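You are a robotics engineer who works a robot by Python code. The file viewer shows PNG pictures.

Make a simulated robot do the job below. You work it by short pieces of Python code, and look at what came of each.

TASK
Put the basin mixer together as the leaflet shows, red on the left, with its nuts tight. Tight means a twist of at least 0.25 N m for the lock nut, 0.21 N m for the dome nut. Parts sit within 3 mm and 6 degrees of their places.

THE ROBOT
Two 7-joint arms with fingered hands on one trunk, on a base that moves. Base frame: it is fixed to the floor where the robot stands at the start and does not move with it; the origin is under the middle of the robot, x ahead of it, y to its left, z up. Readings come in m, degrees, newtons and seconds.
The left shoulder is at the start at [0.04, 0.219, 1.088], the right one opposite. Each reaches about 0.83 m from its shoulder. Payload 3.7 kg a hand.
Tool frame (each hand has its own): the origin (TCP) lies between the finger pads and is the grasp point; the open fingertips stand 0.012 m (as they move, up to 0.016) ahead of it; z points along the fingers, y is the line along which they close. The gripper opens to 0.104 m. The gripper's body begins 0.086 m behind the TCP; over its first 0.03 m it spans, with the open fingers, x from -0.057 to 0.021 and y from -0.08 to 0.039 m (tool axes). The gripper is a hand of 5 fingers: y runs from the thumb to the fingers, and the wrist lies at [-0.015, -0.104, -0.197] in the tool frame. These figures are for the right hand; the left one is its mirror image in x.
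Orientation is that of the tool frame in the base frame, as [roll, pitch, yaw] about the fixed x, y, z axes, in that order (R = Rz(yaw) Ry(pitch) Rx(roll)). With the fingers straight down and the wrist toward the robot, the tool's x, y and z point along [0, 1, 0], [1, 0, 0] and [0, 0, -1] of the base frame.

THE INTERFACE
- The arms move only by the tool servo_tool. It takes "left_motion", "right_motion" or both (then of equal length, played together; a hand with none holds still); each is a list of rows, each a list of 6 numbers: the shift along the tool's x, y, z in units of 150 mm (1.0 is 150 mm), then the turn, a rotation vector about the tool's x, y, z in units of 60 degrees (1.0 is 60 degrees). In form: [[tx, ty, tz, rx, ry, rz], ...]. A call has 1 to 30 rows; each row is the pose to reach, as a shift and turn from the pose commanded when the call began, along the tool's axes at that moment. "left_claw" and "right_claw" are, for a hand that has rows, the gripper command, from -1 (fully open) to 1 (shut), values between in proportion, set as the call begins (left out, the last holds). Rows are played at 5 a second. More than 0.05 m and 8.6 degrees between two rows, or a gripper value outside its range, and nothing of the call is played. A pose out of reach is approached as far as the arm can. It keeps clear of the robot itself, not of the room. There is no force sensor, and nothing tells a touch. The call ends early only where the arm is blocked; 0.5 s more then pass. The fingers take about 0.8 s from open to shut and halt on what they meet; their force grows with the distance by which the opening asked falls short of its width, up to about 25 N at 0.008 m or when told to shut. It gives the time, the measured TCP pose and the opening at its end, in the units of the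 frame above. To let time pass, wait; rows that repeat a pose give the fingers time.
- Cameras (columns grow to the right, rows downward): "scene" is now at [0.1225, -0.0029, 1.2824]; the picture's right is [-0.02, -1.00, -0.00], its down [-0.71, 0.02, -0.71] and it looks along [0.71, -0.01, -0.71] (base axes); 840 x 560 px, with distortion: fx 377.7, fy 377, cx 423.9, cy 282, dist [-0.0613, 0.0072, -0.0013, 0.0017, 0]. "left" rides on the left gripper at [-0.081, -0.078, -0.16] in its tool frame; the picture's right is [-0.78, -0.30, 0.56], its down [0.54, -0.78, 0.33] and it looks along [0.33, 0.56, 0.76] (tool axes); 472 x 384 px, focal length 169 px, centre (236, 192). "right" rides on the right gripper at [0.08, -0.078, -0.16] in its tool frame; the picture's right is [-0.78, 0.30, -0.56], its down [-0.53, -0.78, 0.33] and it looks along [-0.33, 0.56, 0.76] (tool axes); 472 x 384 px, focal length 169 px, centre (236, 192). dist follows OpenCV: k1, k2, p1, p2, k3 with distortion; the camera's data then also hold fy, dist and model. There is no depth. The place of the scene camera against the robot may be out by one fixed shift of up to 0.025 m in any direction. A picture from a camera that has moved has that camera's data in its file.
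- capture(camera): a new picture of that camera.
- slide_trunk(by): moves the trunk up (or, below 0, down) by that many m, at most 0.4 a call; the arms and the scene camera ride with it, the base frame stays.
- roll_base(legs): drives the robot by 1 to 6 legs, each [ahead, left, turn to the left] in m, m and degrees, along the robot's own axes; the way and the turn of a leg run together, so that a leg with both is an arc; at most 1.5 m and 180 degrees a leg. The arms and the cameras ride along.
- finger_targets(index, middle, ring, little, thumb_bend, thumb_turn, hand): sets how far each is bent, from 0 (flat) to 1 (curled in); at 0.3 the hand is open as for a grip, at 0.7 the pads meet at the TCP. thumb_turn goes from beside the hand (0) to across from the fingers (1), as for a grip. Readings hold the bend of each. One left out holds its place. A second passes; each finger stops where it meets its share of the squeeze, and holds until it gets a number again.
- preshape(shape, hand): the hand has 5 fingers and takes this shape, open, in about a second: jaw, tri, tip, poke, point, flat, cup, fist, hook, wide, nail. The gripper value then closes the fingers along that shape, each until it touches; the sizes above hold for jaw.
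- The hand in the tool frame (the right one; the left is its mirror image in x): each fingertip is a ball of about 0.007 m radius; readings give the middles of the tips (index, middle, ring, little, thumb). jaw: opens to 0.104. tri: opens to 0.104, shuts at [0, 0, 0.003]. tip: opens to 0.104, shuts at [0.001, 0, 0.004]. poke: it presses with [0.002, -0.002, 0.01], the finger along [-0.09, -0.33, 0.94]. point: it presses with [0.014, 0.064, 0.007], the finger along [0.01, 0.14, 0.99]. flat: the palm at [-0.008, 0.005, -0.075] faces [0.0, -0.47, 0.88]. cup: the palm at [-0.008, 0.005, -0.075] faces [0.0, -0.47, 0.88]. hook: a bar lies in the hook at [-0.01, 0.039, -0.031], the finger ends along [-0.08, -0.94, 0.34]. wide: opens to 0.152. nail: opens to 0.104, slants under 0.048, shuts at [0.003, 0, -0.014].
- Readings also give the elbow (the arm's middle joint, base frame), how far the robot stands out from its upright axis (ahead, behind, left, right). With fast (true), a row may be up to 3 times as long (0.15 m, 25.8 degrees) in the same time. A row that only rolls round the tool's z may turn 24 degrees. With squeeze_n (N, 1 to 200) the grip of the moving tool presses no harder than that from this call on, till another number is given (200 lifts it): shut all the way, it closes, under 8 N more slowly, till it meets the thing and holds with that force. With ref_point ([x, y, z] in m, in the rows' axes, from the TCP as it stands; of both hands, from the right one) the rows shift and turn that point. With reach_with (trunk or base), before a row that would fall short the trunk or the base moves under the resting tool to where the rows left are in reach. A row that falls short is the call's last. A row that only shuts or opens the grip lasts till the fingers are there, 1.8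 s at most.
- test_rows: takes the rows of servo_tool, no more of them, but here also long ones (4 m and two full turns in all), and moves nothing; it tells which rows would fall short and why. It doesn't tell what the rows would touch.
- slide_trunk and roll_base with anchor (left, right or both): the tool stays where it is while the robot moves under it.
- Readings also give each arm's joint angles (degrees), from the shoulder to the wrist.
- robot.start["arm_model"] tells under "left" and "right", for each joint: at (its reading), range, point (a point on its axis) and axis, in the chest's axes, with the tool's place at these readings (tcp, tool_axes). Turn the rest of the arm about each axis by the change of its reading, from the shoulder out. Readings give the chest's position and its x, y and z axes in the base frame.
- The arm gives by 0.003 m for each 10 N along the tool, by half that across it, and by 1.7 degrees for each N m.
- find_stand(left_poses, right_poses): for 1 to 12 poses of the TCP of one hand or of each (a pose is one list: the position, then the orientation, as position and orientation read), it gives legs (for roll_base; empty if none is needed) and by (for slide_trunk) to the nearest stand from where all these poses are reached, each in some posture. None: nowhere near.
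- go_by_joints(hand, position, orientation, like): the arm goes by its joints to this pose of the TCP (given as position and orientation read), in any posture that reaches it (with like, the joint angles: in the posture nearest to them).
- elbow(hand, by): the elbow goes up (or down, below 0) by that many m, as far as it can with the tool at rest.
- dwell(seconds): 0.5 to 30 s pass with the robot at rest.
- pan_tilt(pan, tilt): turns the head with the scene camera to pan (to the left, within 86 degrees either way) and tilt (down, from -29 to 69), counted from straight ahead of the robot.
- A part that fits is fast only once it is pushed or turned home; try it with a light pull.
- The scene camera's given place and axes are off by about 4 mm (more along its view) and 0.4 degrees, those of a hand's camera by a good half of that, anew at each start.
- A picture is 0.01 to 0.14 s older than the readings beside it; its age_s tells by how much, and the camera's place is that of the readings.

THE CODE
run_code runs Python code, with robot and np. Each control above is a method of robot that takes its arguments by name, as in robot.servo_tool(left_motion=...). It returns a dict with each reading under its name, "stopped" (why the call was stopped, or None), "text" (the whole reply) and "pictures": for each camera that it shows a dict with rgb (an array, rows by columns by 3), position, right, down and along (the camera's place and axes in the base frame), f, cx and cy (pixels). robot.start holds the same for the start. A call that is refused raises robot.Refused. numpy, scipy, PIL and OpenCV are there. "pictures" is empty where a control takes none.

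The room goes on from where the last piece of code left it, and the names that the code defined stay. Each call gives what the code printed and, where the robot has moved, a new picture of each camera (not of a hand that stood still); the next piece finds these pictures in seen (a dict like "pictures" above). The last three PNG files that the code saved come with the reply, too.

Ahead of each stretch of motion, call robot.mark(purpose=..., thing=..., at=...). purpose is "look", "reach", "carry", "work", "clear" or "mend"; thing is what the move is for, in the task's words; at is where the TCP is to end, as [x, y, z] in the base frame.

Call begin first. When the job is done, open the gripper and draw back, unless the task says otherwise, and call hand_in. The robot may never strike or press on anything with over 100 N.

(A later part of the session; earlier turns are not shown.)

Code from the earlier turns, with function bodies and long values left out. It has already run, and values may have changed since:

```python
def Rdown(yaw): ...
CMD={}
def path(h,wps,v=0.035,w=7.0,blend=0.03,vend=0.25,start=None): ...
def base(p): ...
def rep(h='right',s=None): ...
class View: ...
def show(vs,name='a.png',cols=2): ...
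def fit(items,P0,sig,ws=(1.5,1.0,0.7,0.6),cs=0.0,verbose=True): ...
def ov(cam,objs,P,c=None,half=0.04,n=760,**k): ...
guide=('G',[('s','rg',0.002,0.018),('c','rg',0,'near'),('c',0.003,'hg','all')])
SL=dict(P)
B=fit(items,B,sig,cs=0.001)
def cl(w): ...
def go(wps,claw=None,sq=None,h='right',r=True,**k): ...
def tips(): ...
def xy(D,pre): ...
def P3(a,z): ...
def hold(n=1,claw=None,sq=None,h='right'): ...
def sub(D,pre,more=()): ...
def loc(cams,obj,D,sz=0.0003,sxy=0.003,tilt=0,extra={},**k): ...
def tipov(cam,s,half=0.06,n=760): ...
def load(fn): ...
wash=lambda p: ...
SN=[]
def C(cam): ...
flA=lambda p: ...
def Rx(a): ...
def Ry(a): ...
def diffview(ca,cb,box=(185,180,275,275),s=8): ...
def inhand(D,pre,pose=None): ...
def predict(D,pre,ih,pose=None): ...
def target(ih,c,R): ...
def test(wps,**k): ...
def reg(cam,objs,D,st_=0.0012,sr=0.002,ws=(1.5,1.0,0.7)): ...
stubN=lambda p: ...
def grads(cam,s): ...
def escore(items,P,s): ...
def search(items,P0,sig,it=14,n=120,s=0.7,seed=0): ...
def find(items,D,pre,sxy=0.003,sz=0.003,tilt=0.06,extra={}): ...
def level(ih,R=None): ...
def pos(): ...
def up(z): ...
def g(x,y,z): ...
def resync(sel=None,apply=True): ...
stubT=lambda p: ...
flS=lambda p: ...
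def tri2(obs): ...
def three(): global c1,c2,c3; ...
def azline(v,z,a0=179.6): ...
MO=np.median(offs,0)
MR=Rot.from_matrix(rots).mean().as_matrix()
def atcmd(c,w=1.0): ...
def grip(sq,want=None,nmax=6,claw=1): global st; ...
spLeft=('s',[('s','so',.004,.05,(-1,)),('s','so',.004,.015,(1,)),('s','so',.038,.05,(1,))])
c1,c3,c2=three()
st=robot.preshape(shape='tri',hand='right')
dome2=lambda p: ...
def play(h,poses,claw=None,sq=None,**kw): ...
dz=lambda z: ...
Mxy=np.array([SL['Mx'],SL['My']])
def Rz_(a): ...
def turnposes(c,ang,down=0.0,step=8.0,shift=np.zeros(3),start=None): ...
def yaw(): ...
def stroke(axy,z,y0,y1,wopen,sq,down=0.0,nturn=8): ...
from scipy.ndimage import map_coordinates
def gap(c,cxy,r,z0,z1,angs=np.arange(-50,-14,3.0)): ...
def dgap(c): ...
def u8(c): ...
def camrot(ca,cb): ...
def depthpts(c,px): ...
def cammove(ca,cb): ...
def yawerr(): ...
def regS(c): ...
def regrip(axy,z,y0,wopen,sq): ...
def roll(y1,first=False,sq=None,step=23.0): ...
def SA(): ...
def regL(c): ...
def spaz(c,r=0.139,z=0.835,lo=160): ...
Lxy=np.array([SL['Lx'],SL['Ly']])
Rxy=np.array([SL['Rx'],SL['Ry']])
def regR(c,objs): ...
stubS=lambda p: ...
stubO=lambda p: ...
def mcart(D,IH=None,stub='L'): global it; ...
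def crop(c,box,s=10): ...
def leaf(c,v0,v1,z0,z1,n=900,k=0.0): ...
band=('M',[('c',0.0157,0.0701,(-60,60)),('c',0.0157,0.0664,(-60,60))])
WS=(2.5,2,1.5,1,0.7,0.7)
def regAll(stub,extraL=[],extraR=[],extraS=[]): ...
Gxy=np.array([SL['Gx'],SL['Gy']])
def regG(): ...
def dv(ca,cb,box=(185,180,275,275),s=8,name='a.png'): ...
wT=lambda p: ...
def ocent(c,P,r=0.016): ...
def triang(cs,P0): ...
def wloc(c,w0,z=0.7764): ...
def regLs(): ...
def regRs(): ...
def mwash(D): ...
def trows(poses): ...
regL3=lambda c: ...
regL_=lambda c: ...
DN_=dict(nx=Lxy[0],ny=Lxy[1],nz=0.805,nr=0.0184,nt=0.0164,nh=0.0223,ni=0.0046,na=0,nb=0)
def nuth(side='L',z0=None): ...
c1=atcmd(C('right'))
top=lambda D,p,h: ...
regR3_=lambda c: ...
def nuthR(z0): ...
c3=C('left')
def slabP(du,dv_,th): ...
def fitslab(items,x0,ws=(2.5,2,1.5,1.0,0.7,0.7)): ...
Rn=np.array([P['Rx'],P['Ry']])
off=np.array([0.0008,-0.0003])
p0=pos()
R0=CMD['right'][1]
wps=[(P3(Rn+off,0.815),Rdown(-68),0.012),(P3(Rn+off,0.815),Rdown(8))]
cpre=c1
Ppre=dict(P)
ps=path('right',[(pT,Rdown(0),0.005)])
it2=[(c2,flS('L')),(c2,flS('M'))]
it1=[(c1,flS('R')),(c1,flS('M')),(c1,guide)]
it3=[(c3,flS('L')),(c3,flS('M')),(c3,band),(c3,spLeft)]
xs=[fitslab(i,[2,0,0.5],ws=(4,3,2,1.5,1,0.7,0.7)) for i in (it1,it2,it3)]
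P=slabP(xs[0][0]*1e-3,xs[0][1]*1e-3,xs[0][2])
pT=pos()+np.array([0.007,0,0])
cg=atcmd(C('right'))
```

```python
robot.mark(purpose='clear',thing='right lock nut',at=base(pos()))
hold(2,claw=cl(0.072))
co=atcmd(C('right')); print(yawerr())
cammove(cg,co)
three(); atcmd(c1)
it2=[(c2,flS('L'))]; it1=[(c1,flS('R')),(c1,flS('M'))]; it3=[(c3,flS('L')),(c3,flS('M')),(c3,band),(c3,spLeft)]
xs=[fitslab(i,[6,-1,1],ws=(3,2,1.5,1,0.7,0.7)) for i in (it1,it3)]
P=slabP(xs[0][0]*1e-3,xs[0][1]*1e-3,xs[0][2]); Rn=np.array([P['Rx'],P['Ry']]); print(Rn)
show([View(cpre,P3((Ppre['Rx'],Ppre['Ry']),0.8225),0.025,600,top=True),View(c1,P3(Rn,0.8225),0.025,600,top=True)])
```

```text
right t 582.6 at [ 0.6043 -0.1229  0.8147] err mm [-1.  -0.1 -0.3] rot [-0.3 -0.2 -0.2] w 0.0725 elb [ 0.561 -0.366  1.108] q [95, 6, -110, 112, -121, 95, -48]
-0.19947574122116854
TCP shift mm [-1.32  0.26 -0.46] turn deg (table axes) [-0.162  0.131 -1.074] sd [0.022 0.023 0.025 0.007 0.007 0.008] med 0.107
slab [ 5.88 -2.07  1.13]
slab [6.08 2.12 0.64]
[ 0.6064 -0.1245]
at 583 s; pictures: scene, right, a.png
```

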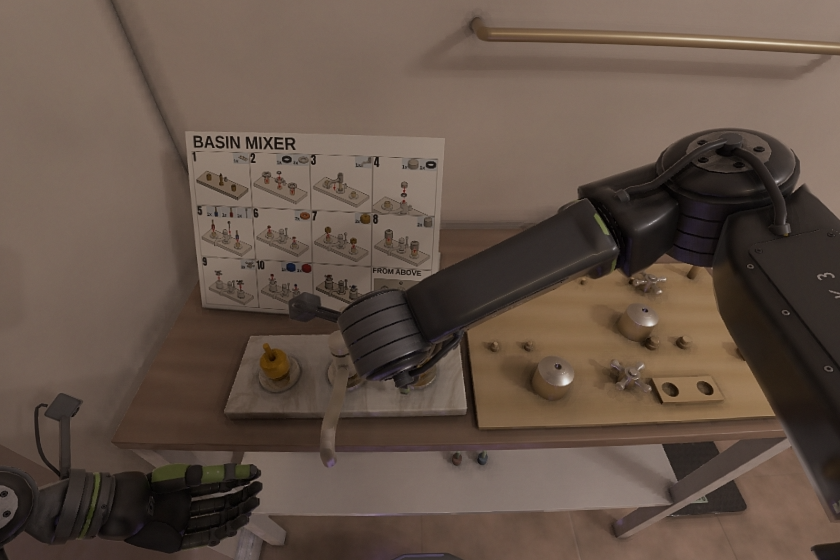

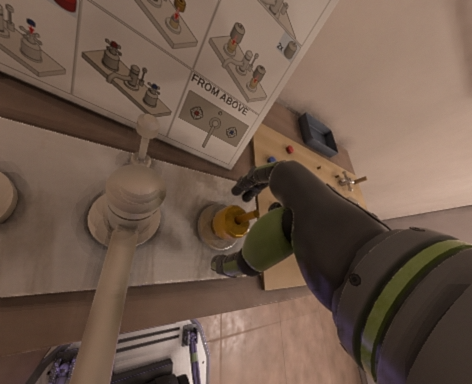

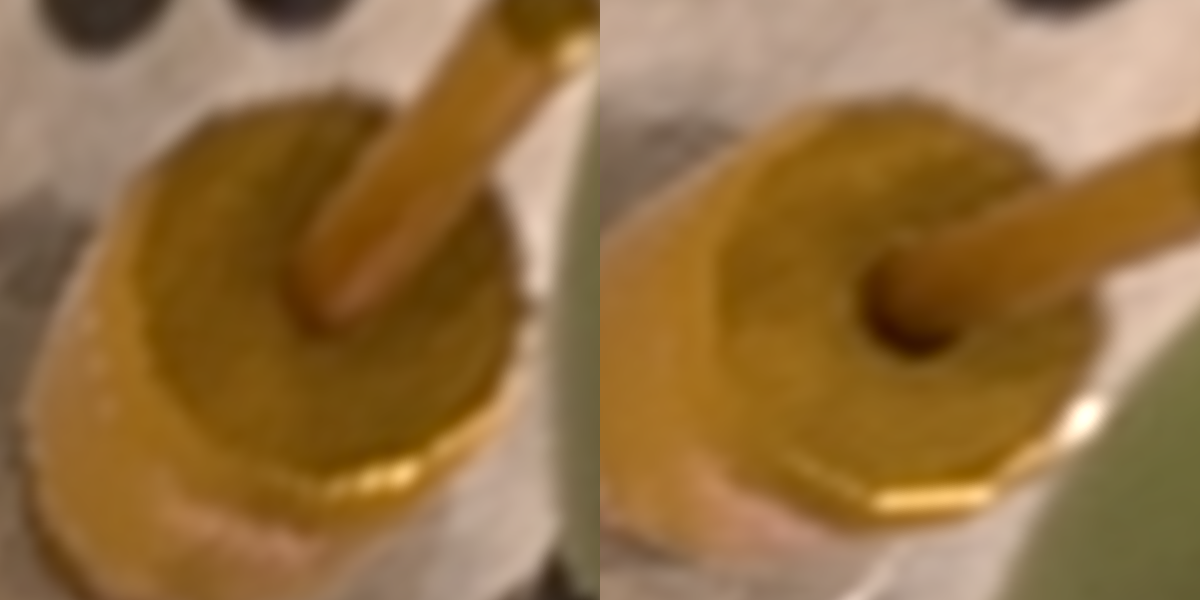

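```python
def setslab(du,dv_,th):
    global Lxy,Mxy,Rxy,Gxy
    SL.update(slabP(du*1e-3,dv_*1e-3,th)); Lxy,Mxy,Rxy,Gxy=[np.array([SL[k+'x'],SL[k+'y']]) for k in 'LMRG']; print(Lxy,Mxy,Rxy)
setslab(5.5,-1.8,0.9)
b1=np.array([B['b1x'],B['b1y']])
wps=[(P3(pos()[:2],0.872),Rdown(-14),0.025),(P3((0.602,-0.17),0.885),Rdown(0)),(P3(b1+[0,0.015],0.87),Rdown(28)),(P3(b1,0.842),Rdown(30),0.02)]
if test(wps):
    robot.mark(purpose='reach',thing='left bell',at=base(P3(b1,0.842)))
    go(wps)
    three(); atcmd(c1)
    Db=dict(bx=b1[0],by=b1[1],bz=0.7655,br=0.0251,bh=0.041,bt=0.0505,bi=0.0045,ba=0,bb=0)
    bP=('b',[('c','bi','bt','all'),('c','br','bh',(-110,60)),('c','br',0,(-70,50)),('s','br',0.003,0.038,(-1,))])
    Db=find([(c1,bP)],Db,'b',sxy=0.003,sz=0.0003,tilt=0,extra=dict(br=0.0007,bh=0.002,bt=0.002,bi=0.0005))
    show([ov(c1,[bP],Db,P3(b1,0.79),0.05,700),ov(c2,[bP],Db,P3(b1,0.79),0.05,700)])
```

```text
[0.6039 0.0785] [ 0.6046 -0.0226] [ 0.6057 -0.1242]
12 every row is in reach
right t 585.9 at [ 0.5893 -0.3195  0.842 ] err mm [0.2 0.9 0. ] rot [-0.31 -0.06 -0.2 ] w 0.0722 elb [ 0.384 -0.639  1.118] q [106, 66, -120, 135, -126, 49, -127]
bx=589.3(0.5) by=-321.4(0.2) bz=765.6(0.3) br=25.1(0.3) bh=43.6(0.8) bt=52.3(0.8) bi=4.6(0.1) | med res 0.11 px
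at 586 s; pictures: scene, right, a.png
```

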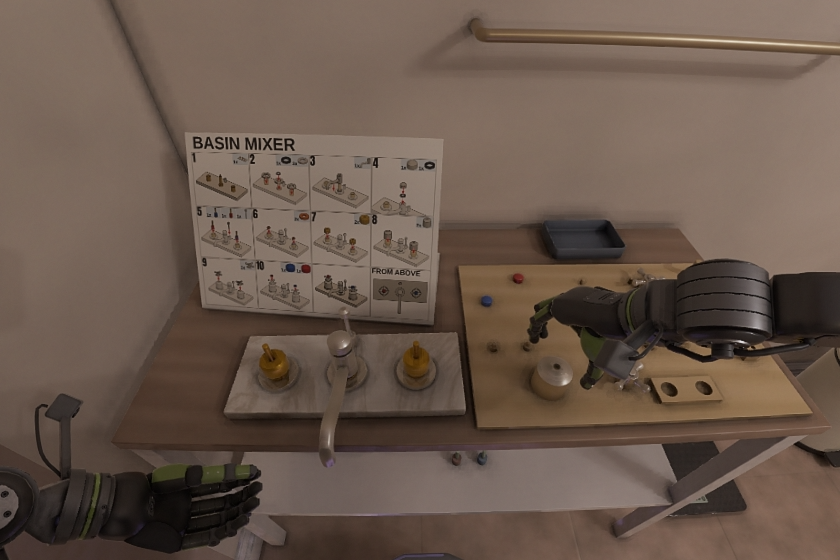

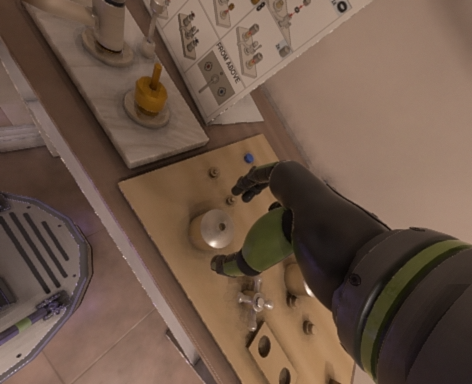

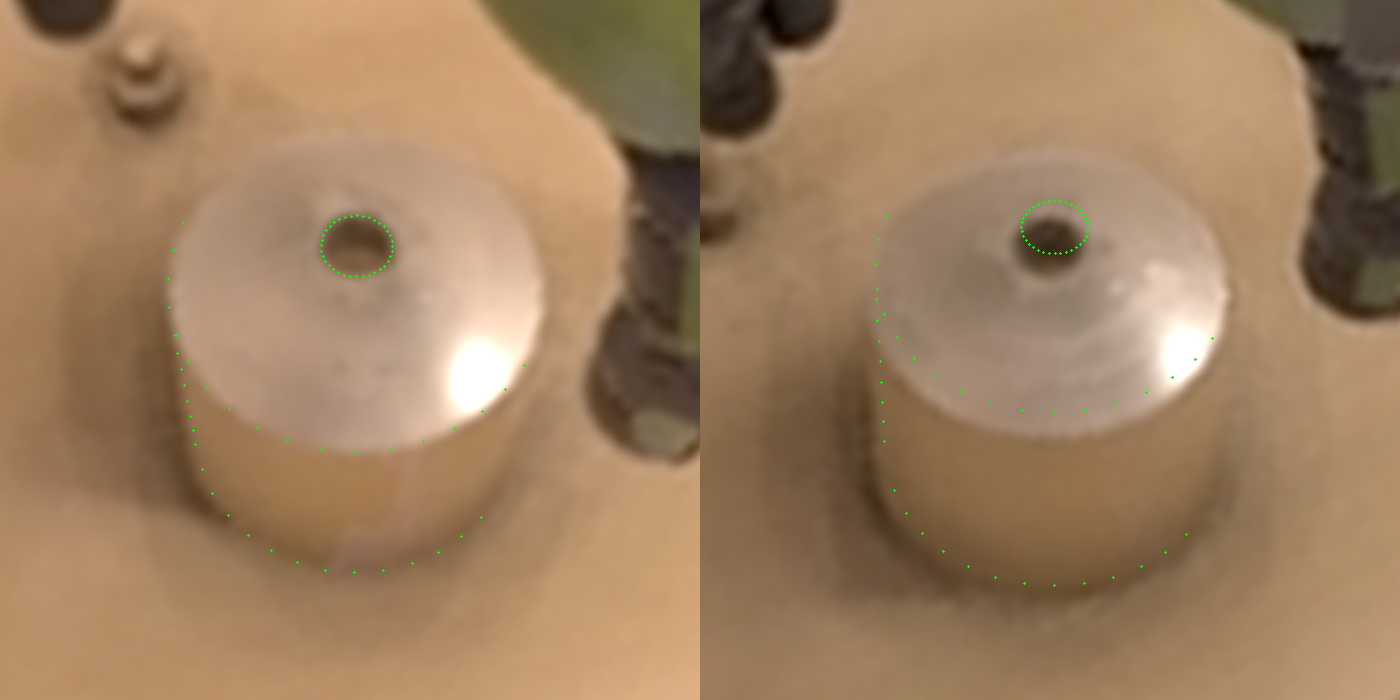

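```python
print(fitslab([(c2,flS('L')),(c2,flS('M')),(c2,flS('R'))],[5.5,-1.8,0.9],ws=(2,1.5,1,0.7,0.7)))
print(fitslab([(c1,flS('M')),(c1,flS('R')),(c1,guide)],[5.5,-1.8,0.9],ws=(2,1.5,1,0.7,0.7)))
b1=np.array([Db['bx'],Db['by']]); pT=P3(b1-0.0007*Rdown(30)[:2,0],0.7985)
robot.mark(purpose='reach',thing='left bell',at=base(pT))
go([(pT+dz(0.02),None,0.02),(pT,None,0.015)])
grip(10,want=0.05)
c1=atcmd(C('right')); cgrip=c1
bR=('b',[('c','bi','bt','all'),('c','br','bh',(-100,30)),('c','br',0,(-70,30)),('s','br',0.003,0.038,(-1,))])
Db=fit([(c1,bR)],Db,dict(bx=0.002,by=0.002,bz=0.0005,ba=0.01,bb=0.01,bh=0.001,bt=0.001))
print(inhand(Db,'b'))
show([ov(c1,[bR],Db,P3(b1,0.79),0.05,700)])
```

```text
slab [ 4.98 -1.4   0.34]
[ 4.9837 -1.4045  0.3375]
slab [ 7.85 -0.16  1.57]
[ 7.8463 -0.1637  1.5737]
right t 587.4 at [ 0.5896 -0.3209  0.7978] err mm [-0.1  1.  -0.7] rot [-0.36  0.02 -0.2 ] w 0.0722 elb [ 0.392 -0.634  1.108] q [101, 64, -125, 133, -138, 44, -121]
right t 589.1 at [ 0.5896 -0.3211  0.7978] err mm [-0.   0.8 -0.7] rot [-0.36  0.02 -0.2 ] w 0.044 elb [ 0.394 -0.633  1.106] q [101, 64, -125, 133, -137, 44, -121]
 w 0.0429
[[ 0.0083  0.0289  0.0037]
 [-0.0089  0.0263  0.0037]
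 [-0.0001 -0.0292  0.0031]]
bx=588.7(0.5) by=-321.0(0.3) bz=765.7(0.5) ba=-1.6(7.9) bb=-10.6(5.9) bh=43.5(0.7) bt=52.7(0.5) | med res 0.12 px
(array([ 0.0013, -0.0003,  0.0328]), array([-0.0083, -0.0067, -0.9999]))
at 590 s; pictures: scene, right, a.png
```

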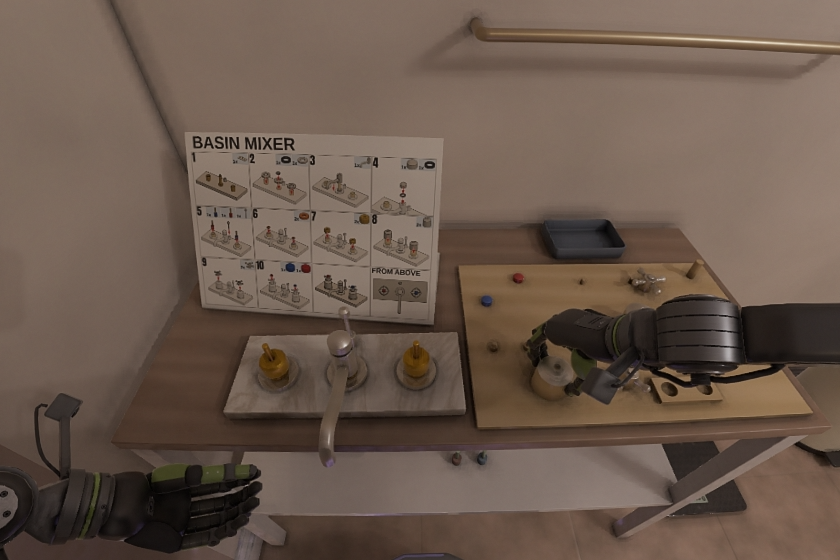

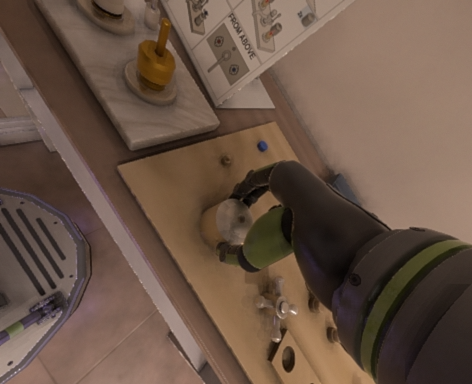

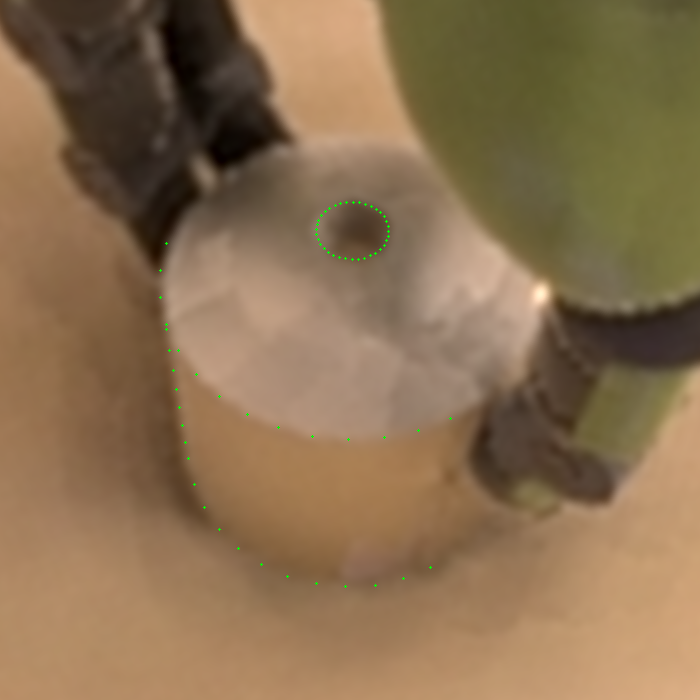

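```python
setslab(5.7,-1.5,0.55)
IH=(inhand(Db,'b')[0],np.array([0,0,-1.]))
pT,RT=target(IH,P3(Lxy+[-0.0010,0.0012],0.826),Rdown(35))
p0=pos()
wps=[(p0+dz(0.015),None,0.01),(p0+np.array([0,0.02,0.08]),None,0.03),(P3((0.598,-0.17),0.922),Rdown(32)),(P3(pT[:2]+[0,-0.02],0.922),RT),(P3(pT[:2],0.905),RT,0.02),(P3(pT[:2],0.885),RT,0.015),(pT,RT,0.012)]
ps=path('right',wps); print([(round(p[1],3),round(p[2]-0.0328,3)) for p,R in ps])
if test(wps):
    robot.mark(purpose='carry',thing='left bell',at=base(pT))
    go(wps)
    three(); regR(c1,[flS('L'),flS('M'),flS('R'),guide]); regL_(c3); reg(c2,[flS('L'),flS('R'),flS('M')],SL,ws=WS)
    dv(cgrip,c1,name='b.png',box=(180,175,280,280),s=7)
    cL=P3(Lxy,0.835)
    show([View(c3,cL,0.055,600),View(c1,cL,0.055,600),View(c2,cL,0.055,600)],cols=3,name='a.png')
```

```text
[0.6047 0.0788] [ 0.6048 -0.0223] [ 0.6052 -0.1239]
[(np.float64(-0.322), np.float64(0.768)), (np.float64(-0.321), np.float64(0.777)), (np.float64(-0.317), np.float64(0.797)), (np.float64(-0.308), np.float64(0.824)), (np.float64(-0.29), np.float64(0.846)), (np.float64(-0.26), np.float64(0.86)), (np.float64(-0.227), np.float64(0.871)), (np.float64(-0.193), np.float64(0.881)), (np.float64(-0.159), np.float64(0.888)), (np.float64(-0.124), np.float64(0.889)), (np.float64(-0.089), np.float64(0.889)), (np.float64(-0.054), np.float64(0.889)), (np.float64(-0.019), np.float64(0.889)), (np.float64(0.017), np.float64(0.889)), (np.float64(0.048), np.float64(0.887)), (np.float64(0.07), np.float64(0.879)), (np.float64(0.078), np.float64(0.865)), (np.float64(0.079), np.float64(0.851)), (np.float64(0.079), np.float64(0.838)), (np.float64(0.079), np.float64(0.829)), (np.float64(0.079), np.float64(0.826))]
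21 every row is in reach
right t 594.9 at [0.6067 0.0791 0.8587] err mm [ 1.9  0.  -0.1] rot [-0.19 -0.25 -0.3 ] w 0.043 elb [ 0.551 -0.287  1.077] q [88, -9, -94, 89, -127, 72, -109]
reg right [-0.2 -0.9  0.1  0.2  0.  -4.4] med 0.35 n 155/184
reg left [-0.7 -1.4  1.2 -0.4 -1.3 -2.4] med 0.29 n 123/148
reg scene [-1.  -0.3  0.5 -0.3  0.8  0. ] med 0.20 n 107/123
at 595 s; pictures: scene, right, b.png, a.png
```

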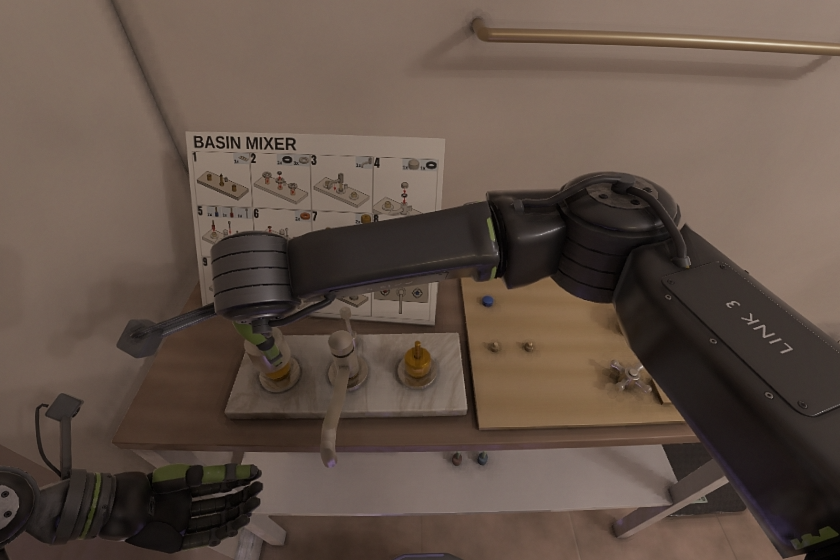

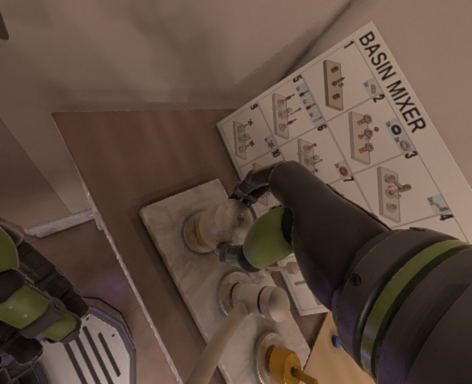

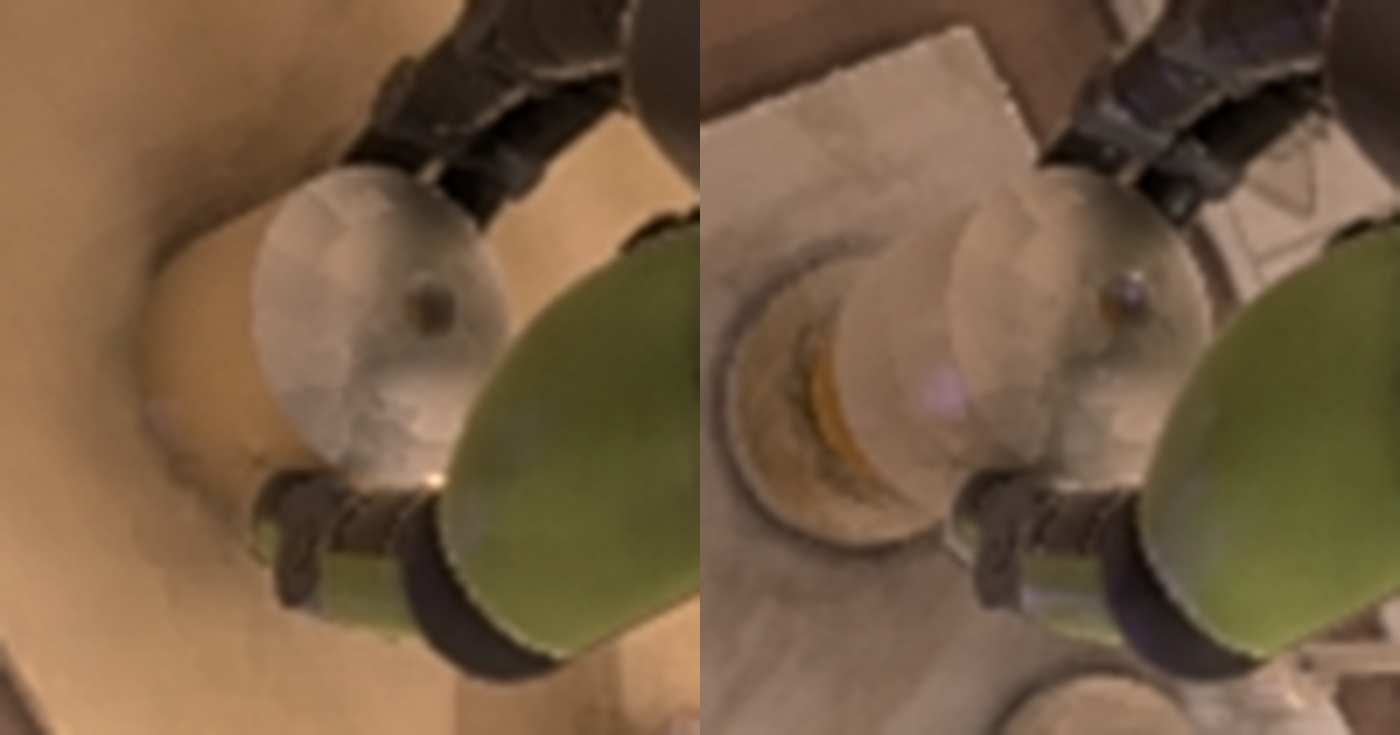

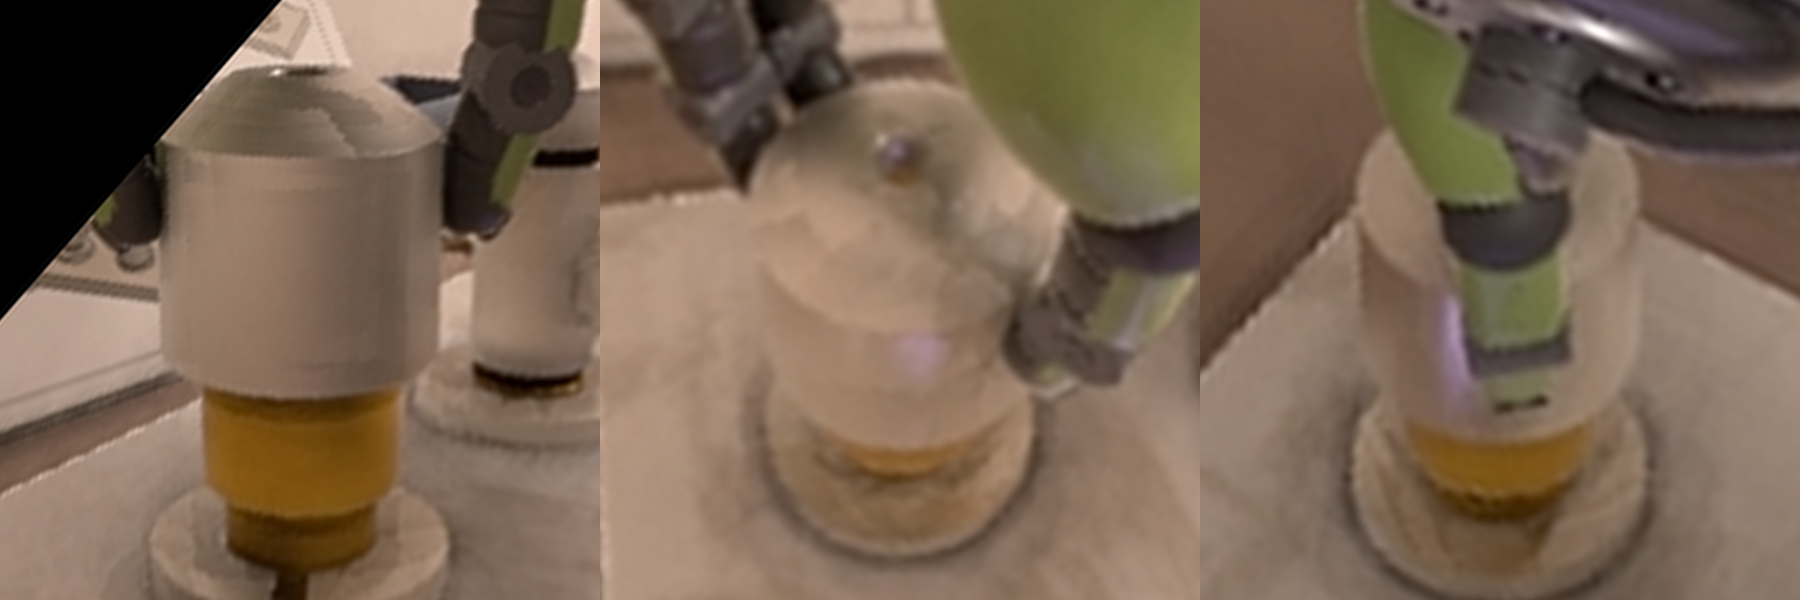

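```python
Dp=predict(Db,'b',IH)
bL=('b',[('s','br',0.003,0.022),('c','br',0,(-70,70)),('c','br','bh',(-70,70))])
bS=('b',[('s','br',0.003,0.038),('c','br',0,(-70,70)),('c','br','bh',(80,130)),('c','br','bh',(-130,-70))])
bR2=('b',[('c','bi','bt','all'),('c','br','bh',(-130,20)),('c','br',0,(-70,40)),('s','br',0.003,0.038,(-1,))])
Dq=fit([(c3,bL),(c2,bS),(c1,bR2)],Dp,dict(bx=0.002,by=0.002,bz=0.001,ba=0.02,bb=0.02,br=0.0005,bh=0.001,bt=0.001))
print('hole',top(Dq,'b',0.05)*1e3,'L',Lxy*1e3)
# nut as reference
nO=('n',[('s','nr',0.002,0.017),('c','nr',0,(-70,70))])
Dn_=fit([(c3,nO),(c2,('n',[('c','nr',0,(-60,60))]))],{**DN_,'nx':Lxy[0],'ny':Lxy[1],'nz':0.8003},dict(nx=0.001,ny=0.001,nz=0.0003))
DD={**Dq,**Dn_}
show([ov(c3,[bL,nO],DD,cL,0.055,600),ov(c1,[bR2],DD,cL,0.055,600),ov(c2,[bS],DD,cL,0.055,600)],cols=3,name='a.png')
```

```text
bx=604.8(0.2) by=78.8(0.2) bz=825.9(0.2) ba=-13.3(6.3) bb=-13.9(4.4) br=25.6(0.1) bh=43.2(0.3) bt=50.9(0.3) | med res 0.17 px
hole [604.1738  78.0902] L [604.7482  78.8129]
nx=605.0(0.2) ny=78.3(0.3) nz=800.1(0.2) | med res 0.15 px
at 595 s; pictures: a.png
```

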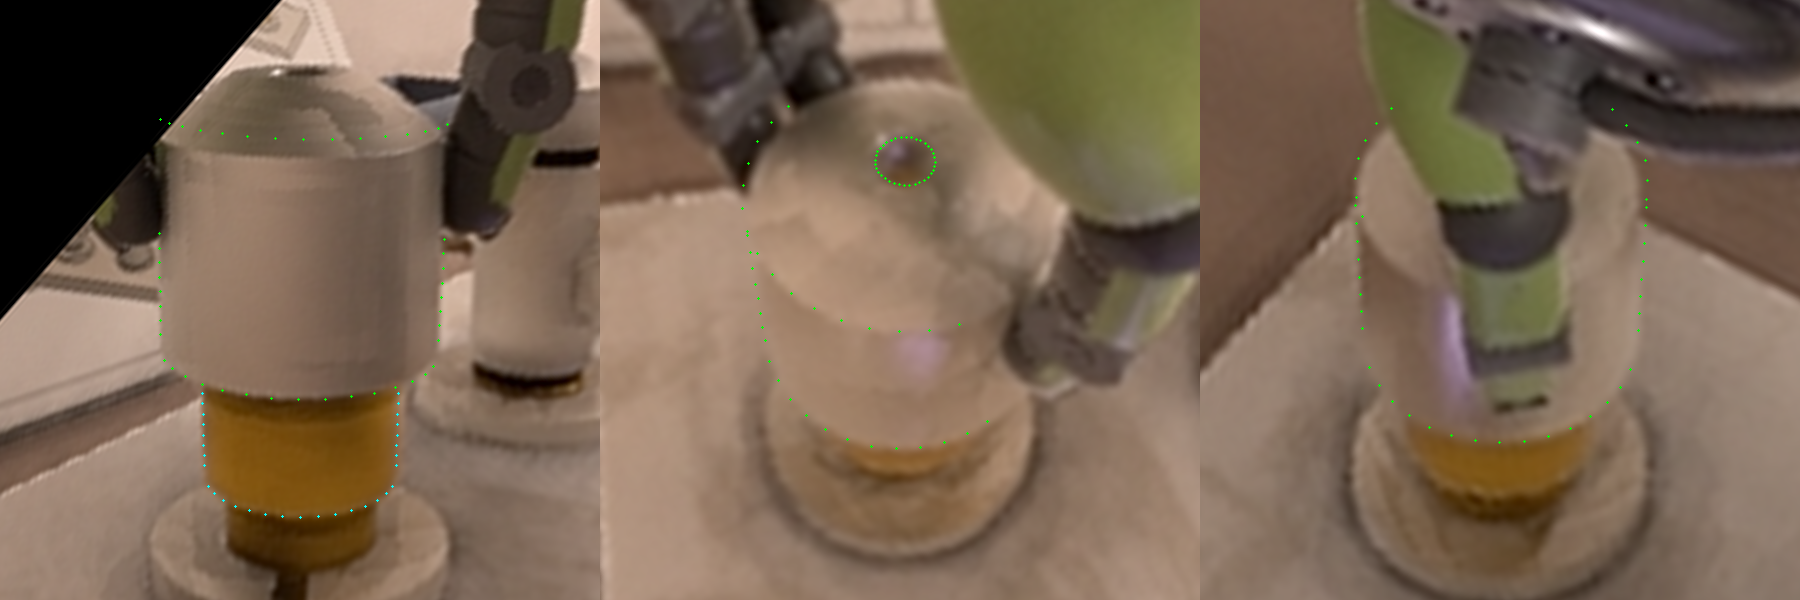

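```python
Dp={**Dq,'bh':0.0402,'bt':0.052,'ba':0,'bb':0}
bL=('b',[('s','br',0.003,0.022),('c','br',0,(-70,70)),('c','br','bh',(-70,70))])
it=[(c3,bL),(c2,bS),(c1,bR2)]
Dq=search(it,Dp,dict(bx=0.001,by=0.001,ba=0.02,bb=0.02,bh=0.0005,bt=0.002))
Dq=fit(it,Dq,dict(bx=0.002,by=0.002,bz=0.001,ba=0.02,bb=0.02,br=0.0005,bh=0.0005,bt=0.001),ws=(1.2,.8,.6,.6))
print('hole',top(Dq,'b',0.05)*1e3,'L',Lxy*1e3)
bT=('b',[('c','bi','bt','all')])
show([ov(c3,[bL,bT],Dq,cL+dz(0.012),0.04,600),ov(c1,[bR2],Dq,cL+dz(0.012),0.04,600),ov(c2,[bS],Dq,cL+dz(0.012),0.04,600)],cols=3,name='a.png')
```

```text
bx=604.7(0.1) by=78.9(0.2) bz=825.7(0.1) ba=2.9(4.7) bb=-19.5(4.4) br=25.6(0.1) bh=39.9(0.2) bt=50.0(0.3) | med res 0.16 px
hole [604.8539  77.875 ] L [604.7482  78.8129]
at 595 s; pictures: a.png
```

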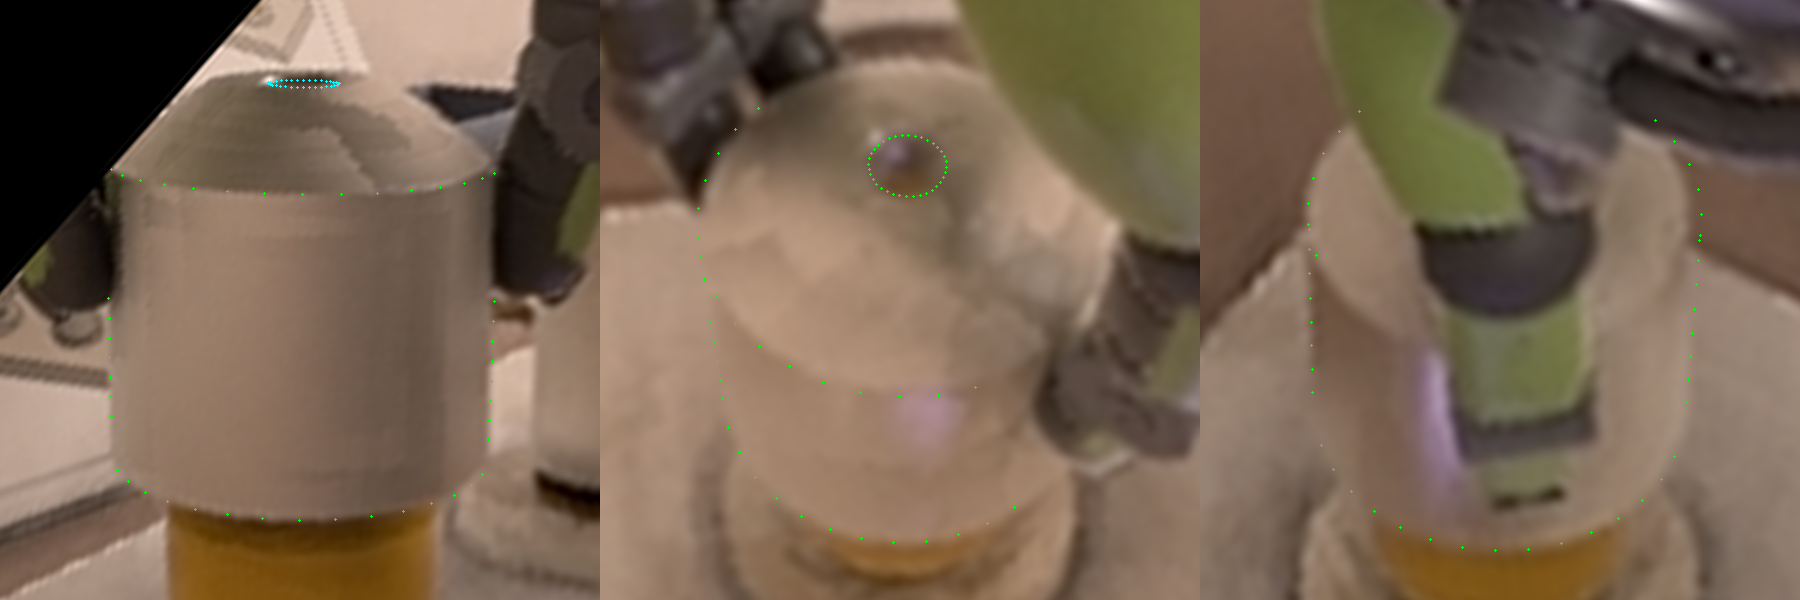

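```python
Dq.update(bt=0.051,ba=0,bb=0)
pT=pos()+np.array([0,-0.0002,-0.0265])
robot.mark(purpose='carry',thing='left bell',at=base(pT))
go([(pT+dz(0.011),None,0.008),(pT,None,0.003)])
three(); regR(c1,[flS('L'),flS('M'),flS('R'),guide]); regL4=lambda c:reg(c,[('L',[('c','fo','fh',(-90,90)),('c','fo',0,'near')]),spLeft,flS('M'),band],SL,ws=WS); regL4(c3)
Dq2=fit([(c3,bL)],{**Dq,'bz':Dq['bz']-0.0265},dict(bx=0.001,by=0.001,bz=0.002,ba=0.01,bb=0.01),ws=(2,1.2,.8,.6))
cL2=P3(Lxy,0.822)
show([ov(c3,[bL],Dq2,cL2,0.05,700),View(c1,cL2,0.05,700)],name='a.png')
```

```text
right t 596.9 at [0.6054 0.0778 0.8301] err mm [ 0.6 -1.1 -2.2] rot [-0.25 -0.17 -0.3 ] w 0.0422 elb [ 0.551 -0.287  1.044] q [83, -9, -94, 89, -132, 72, -110]
reg right [-0.8 -1.6  0.2  1.1 -0.2 -5.8] med 0.30 n 162/180
reg left [ 0.4 -0.7  0.4 -0.1 -0.4 -0.1] med 0.31 n 85/126
bx=605.5(0.4) by=79.1(0.5) bz=798.4(0.4) ba=-4.8(6.3) bb=-0.6(7.5) | med res 0.19 px
at 597 s; pictures: scene, right, a.png
```

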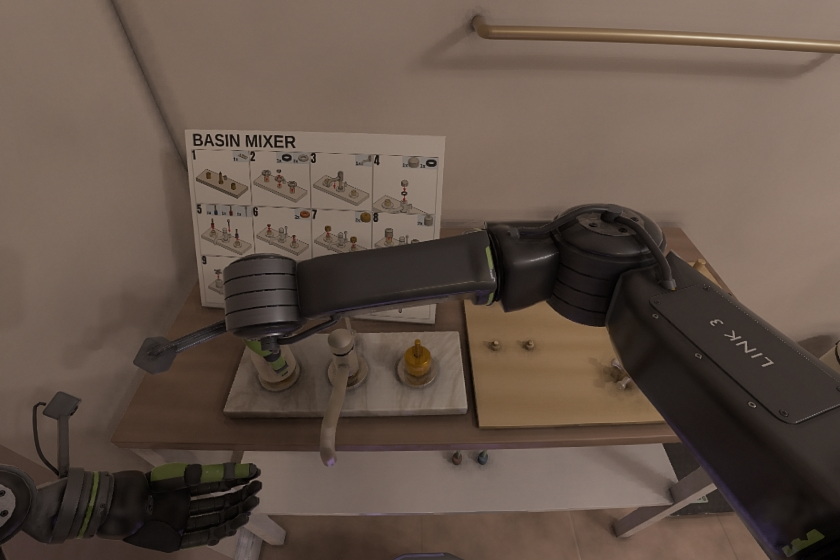

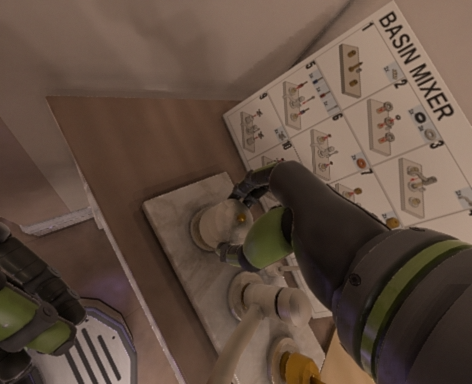

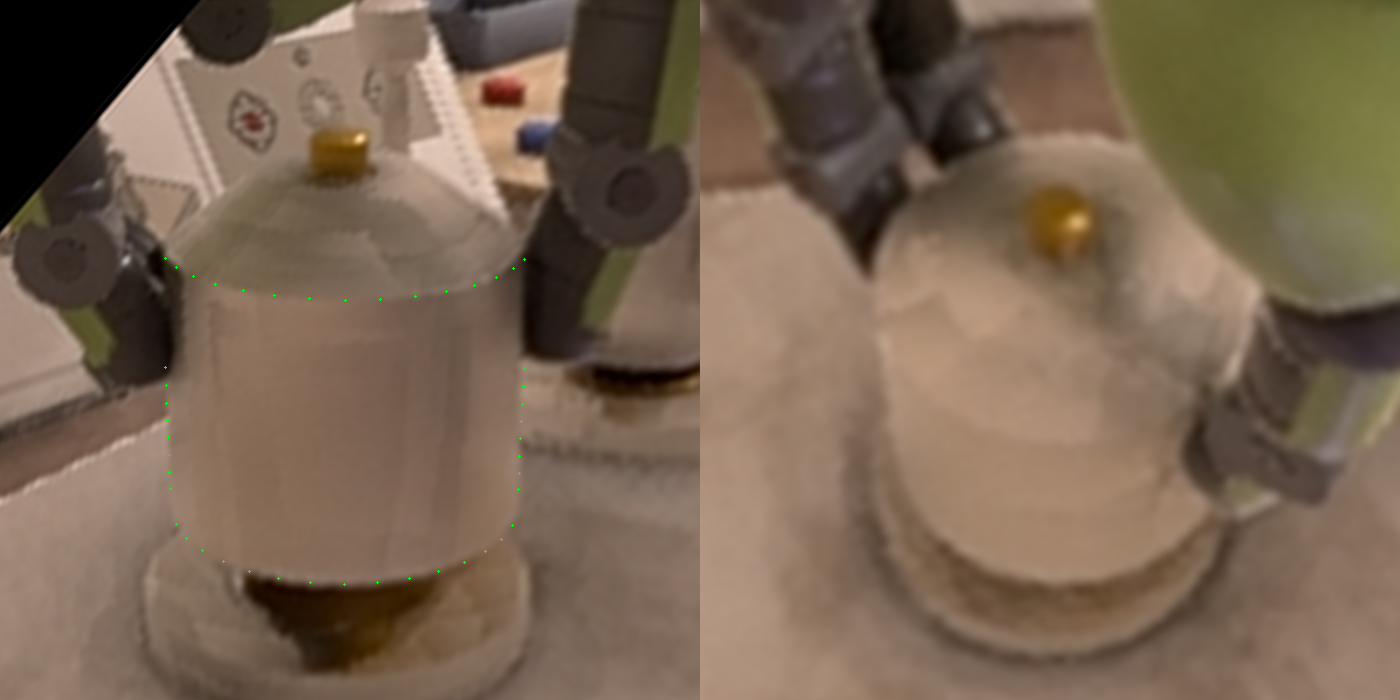

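```python
pT=pos()+np.array([-0.0003,0,-0.0138])
robot.mark(purpose='carry',thing='left bell',at=base(pT))
go([(pT,None,0.003)])
c3=C('left'); regL4(c3)
bL5=('b',[('s','br',0.003,0.018),('c','br',0,(-60,60)),('c','br','bh',(-70,70))])
Dq3=fit([(c3,bL5)],{**Dq2,'bz':0.7874},dict(bx=0.001,by=0.001,bz=0.002,ba=0.01,bb=0.01),ws=(2,1.2,.8,.6))
cL2=P3(Lxy,0.815); c1=atcmd(C('right'))
show([ov(c3,[bL5],Dq3,cL2,0.05,700),View(c1,cL2,0.05,700)],name='a.png')
```

```text
right t 598.4 at [0.6052 0.0787 0.8187] err mm [ 0.8 -0.2  0.2] rot [-0.19 -0.25 -0.3 ] w 0.0422 elb [ 0.548 -0.285  1.041] q [82, -9, -95, 89, -133, 71, -110]
reg left [ 0.6 -1.1 -0.5  0.3 -0.2 -0.1] med 0.36 n 97/126
bx=605.3(0.5) by=78.6(0.6) bz=787.9(0.5) ba=-11.2(7.7) bb=-1.7(8.9) | med res 0.20 px
at 598 s; pictures: scene, right, a.png
```

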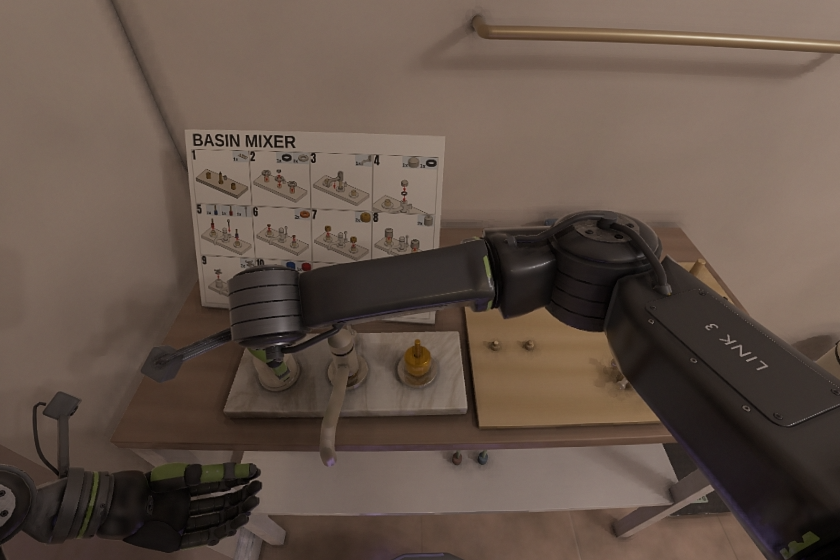

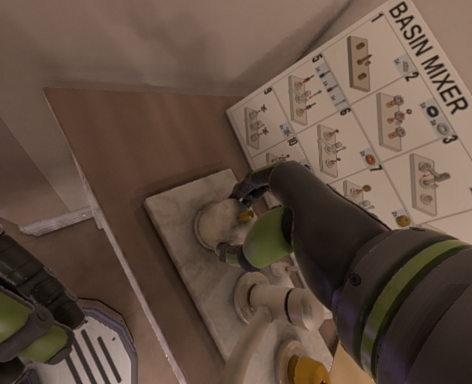

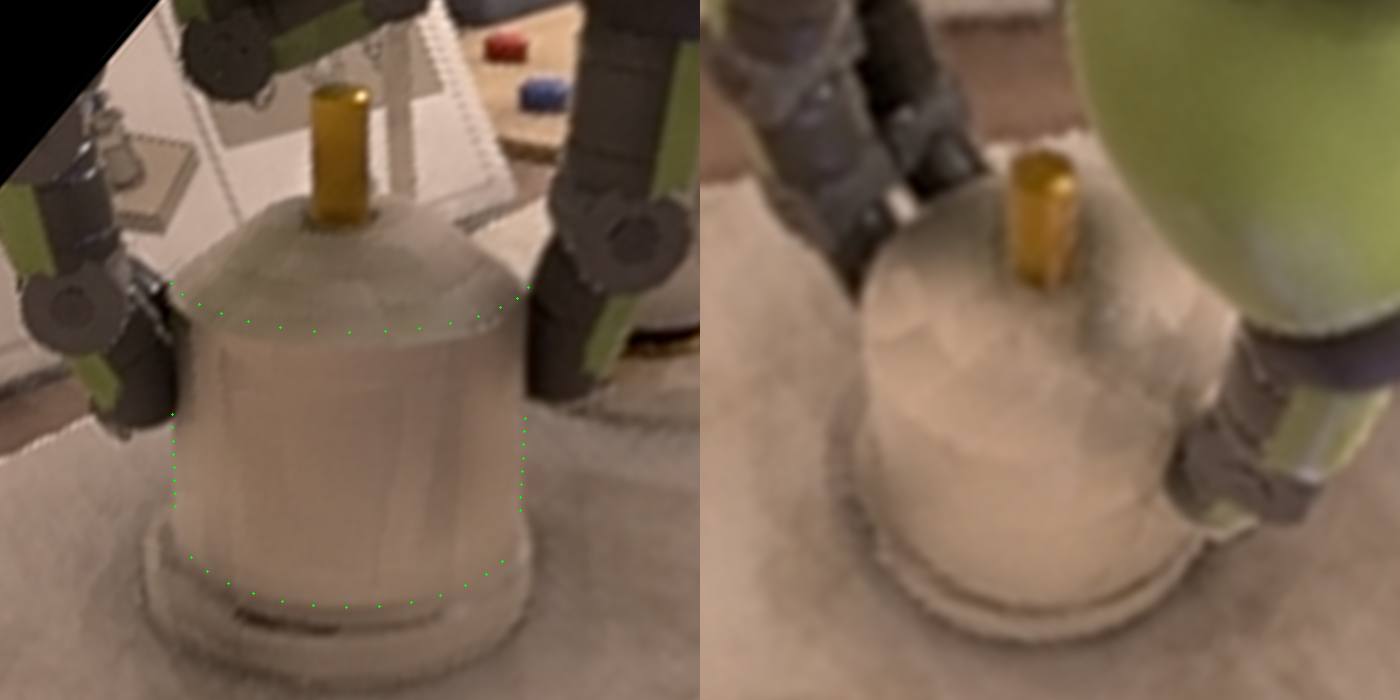

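```python
prev=[c for c in SN if c.p['cam']=='left'][-2]
def zprof(c,cxy,r,z0,z1,angs):
    a0=np.arctan2(*(c.o[:2]-cxy)[::-1]); zs=np.arange(z0,z1,0.0002); g=c.img.astype(float); pr=0
    for a in np.radians(angs):
        X=np.c_[np.full(len(zs),cxy[0]+r*np.cos(a0+a)),np.full(len(zs),cxy[1]+r*np.sin(a0+a)),zs]
        p=c.pr(X); pr=pr+np.stack([map_coordinates(g[...,k],[p[:,1],p[:,0]],order=3) for k in range(3)],1)
    return zs,pr/len(angs)
import matplotlib; matplotlib.use('Agg')
```

```text
Traceback (most recent call last):
  File "code230", line 9, in <module>
    import matplotlib; matplotlib.use('Agg')
    ^^^^^^^^^^^^^^^^^
ModuleNotFoundError: No module named 'matplotlib'
at 598 s; pictures: none, as the robot has not moved
```

```python
def rings(c,cxy,rz,ctr,half,n=800,arc=(-60,60)):
    P_=dict(qx=cxy[0],qy=cxy[1],qz=0.0)
    return ov(c,[('q',[('c',r,z,arc)]) for r,z in rz],P_,ctr,half,n)
cf=P3(Lxy+0.022*(c3.o[:2]-Lxy)/np.linalg.norm(c3.o[:2]-Lxy),0.787)
show([rings(c3,Lxy,[(0.0256,0.7874),(0.0289,0.7874),(0.0289,0.7795)],cf,0.022),rings(prev,Lxy,[(0.0256,0.7874),(0.0289,0.7874),(0.0289,0.7795)],cf,0.022)])
dv([c for c in SN if c.p['cam']=='right'][-2],c1,name='b.png',box=(180,175,280,280),s=7)
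```

```text
at 598 s; pictures: a.png, b.png
```

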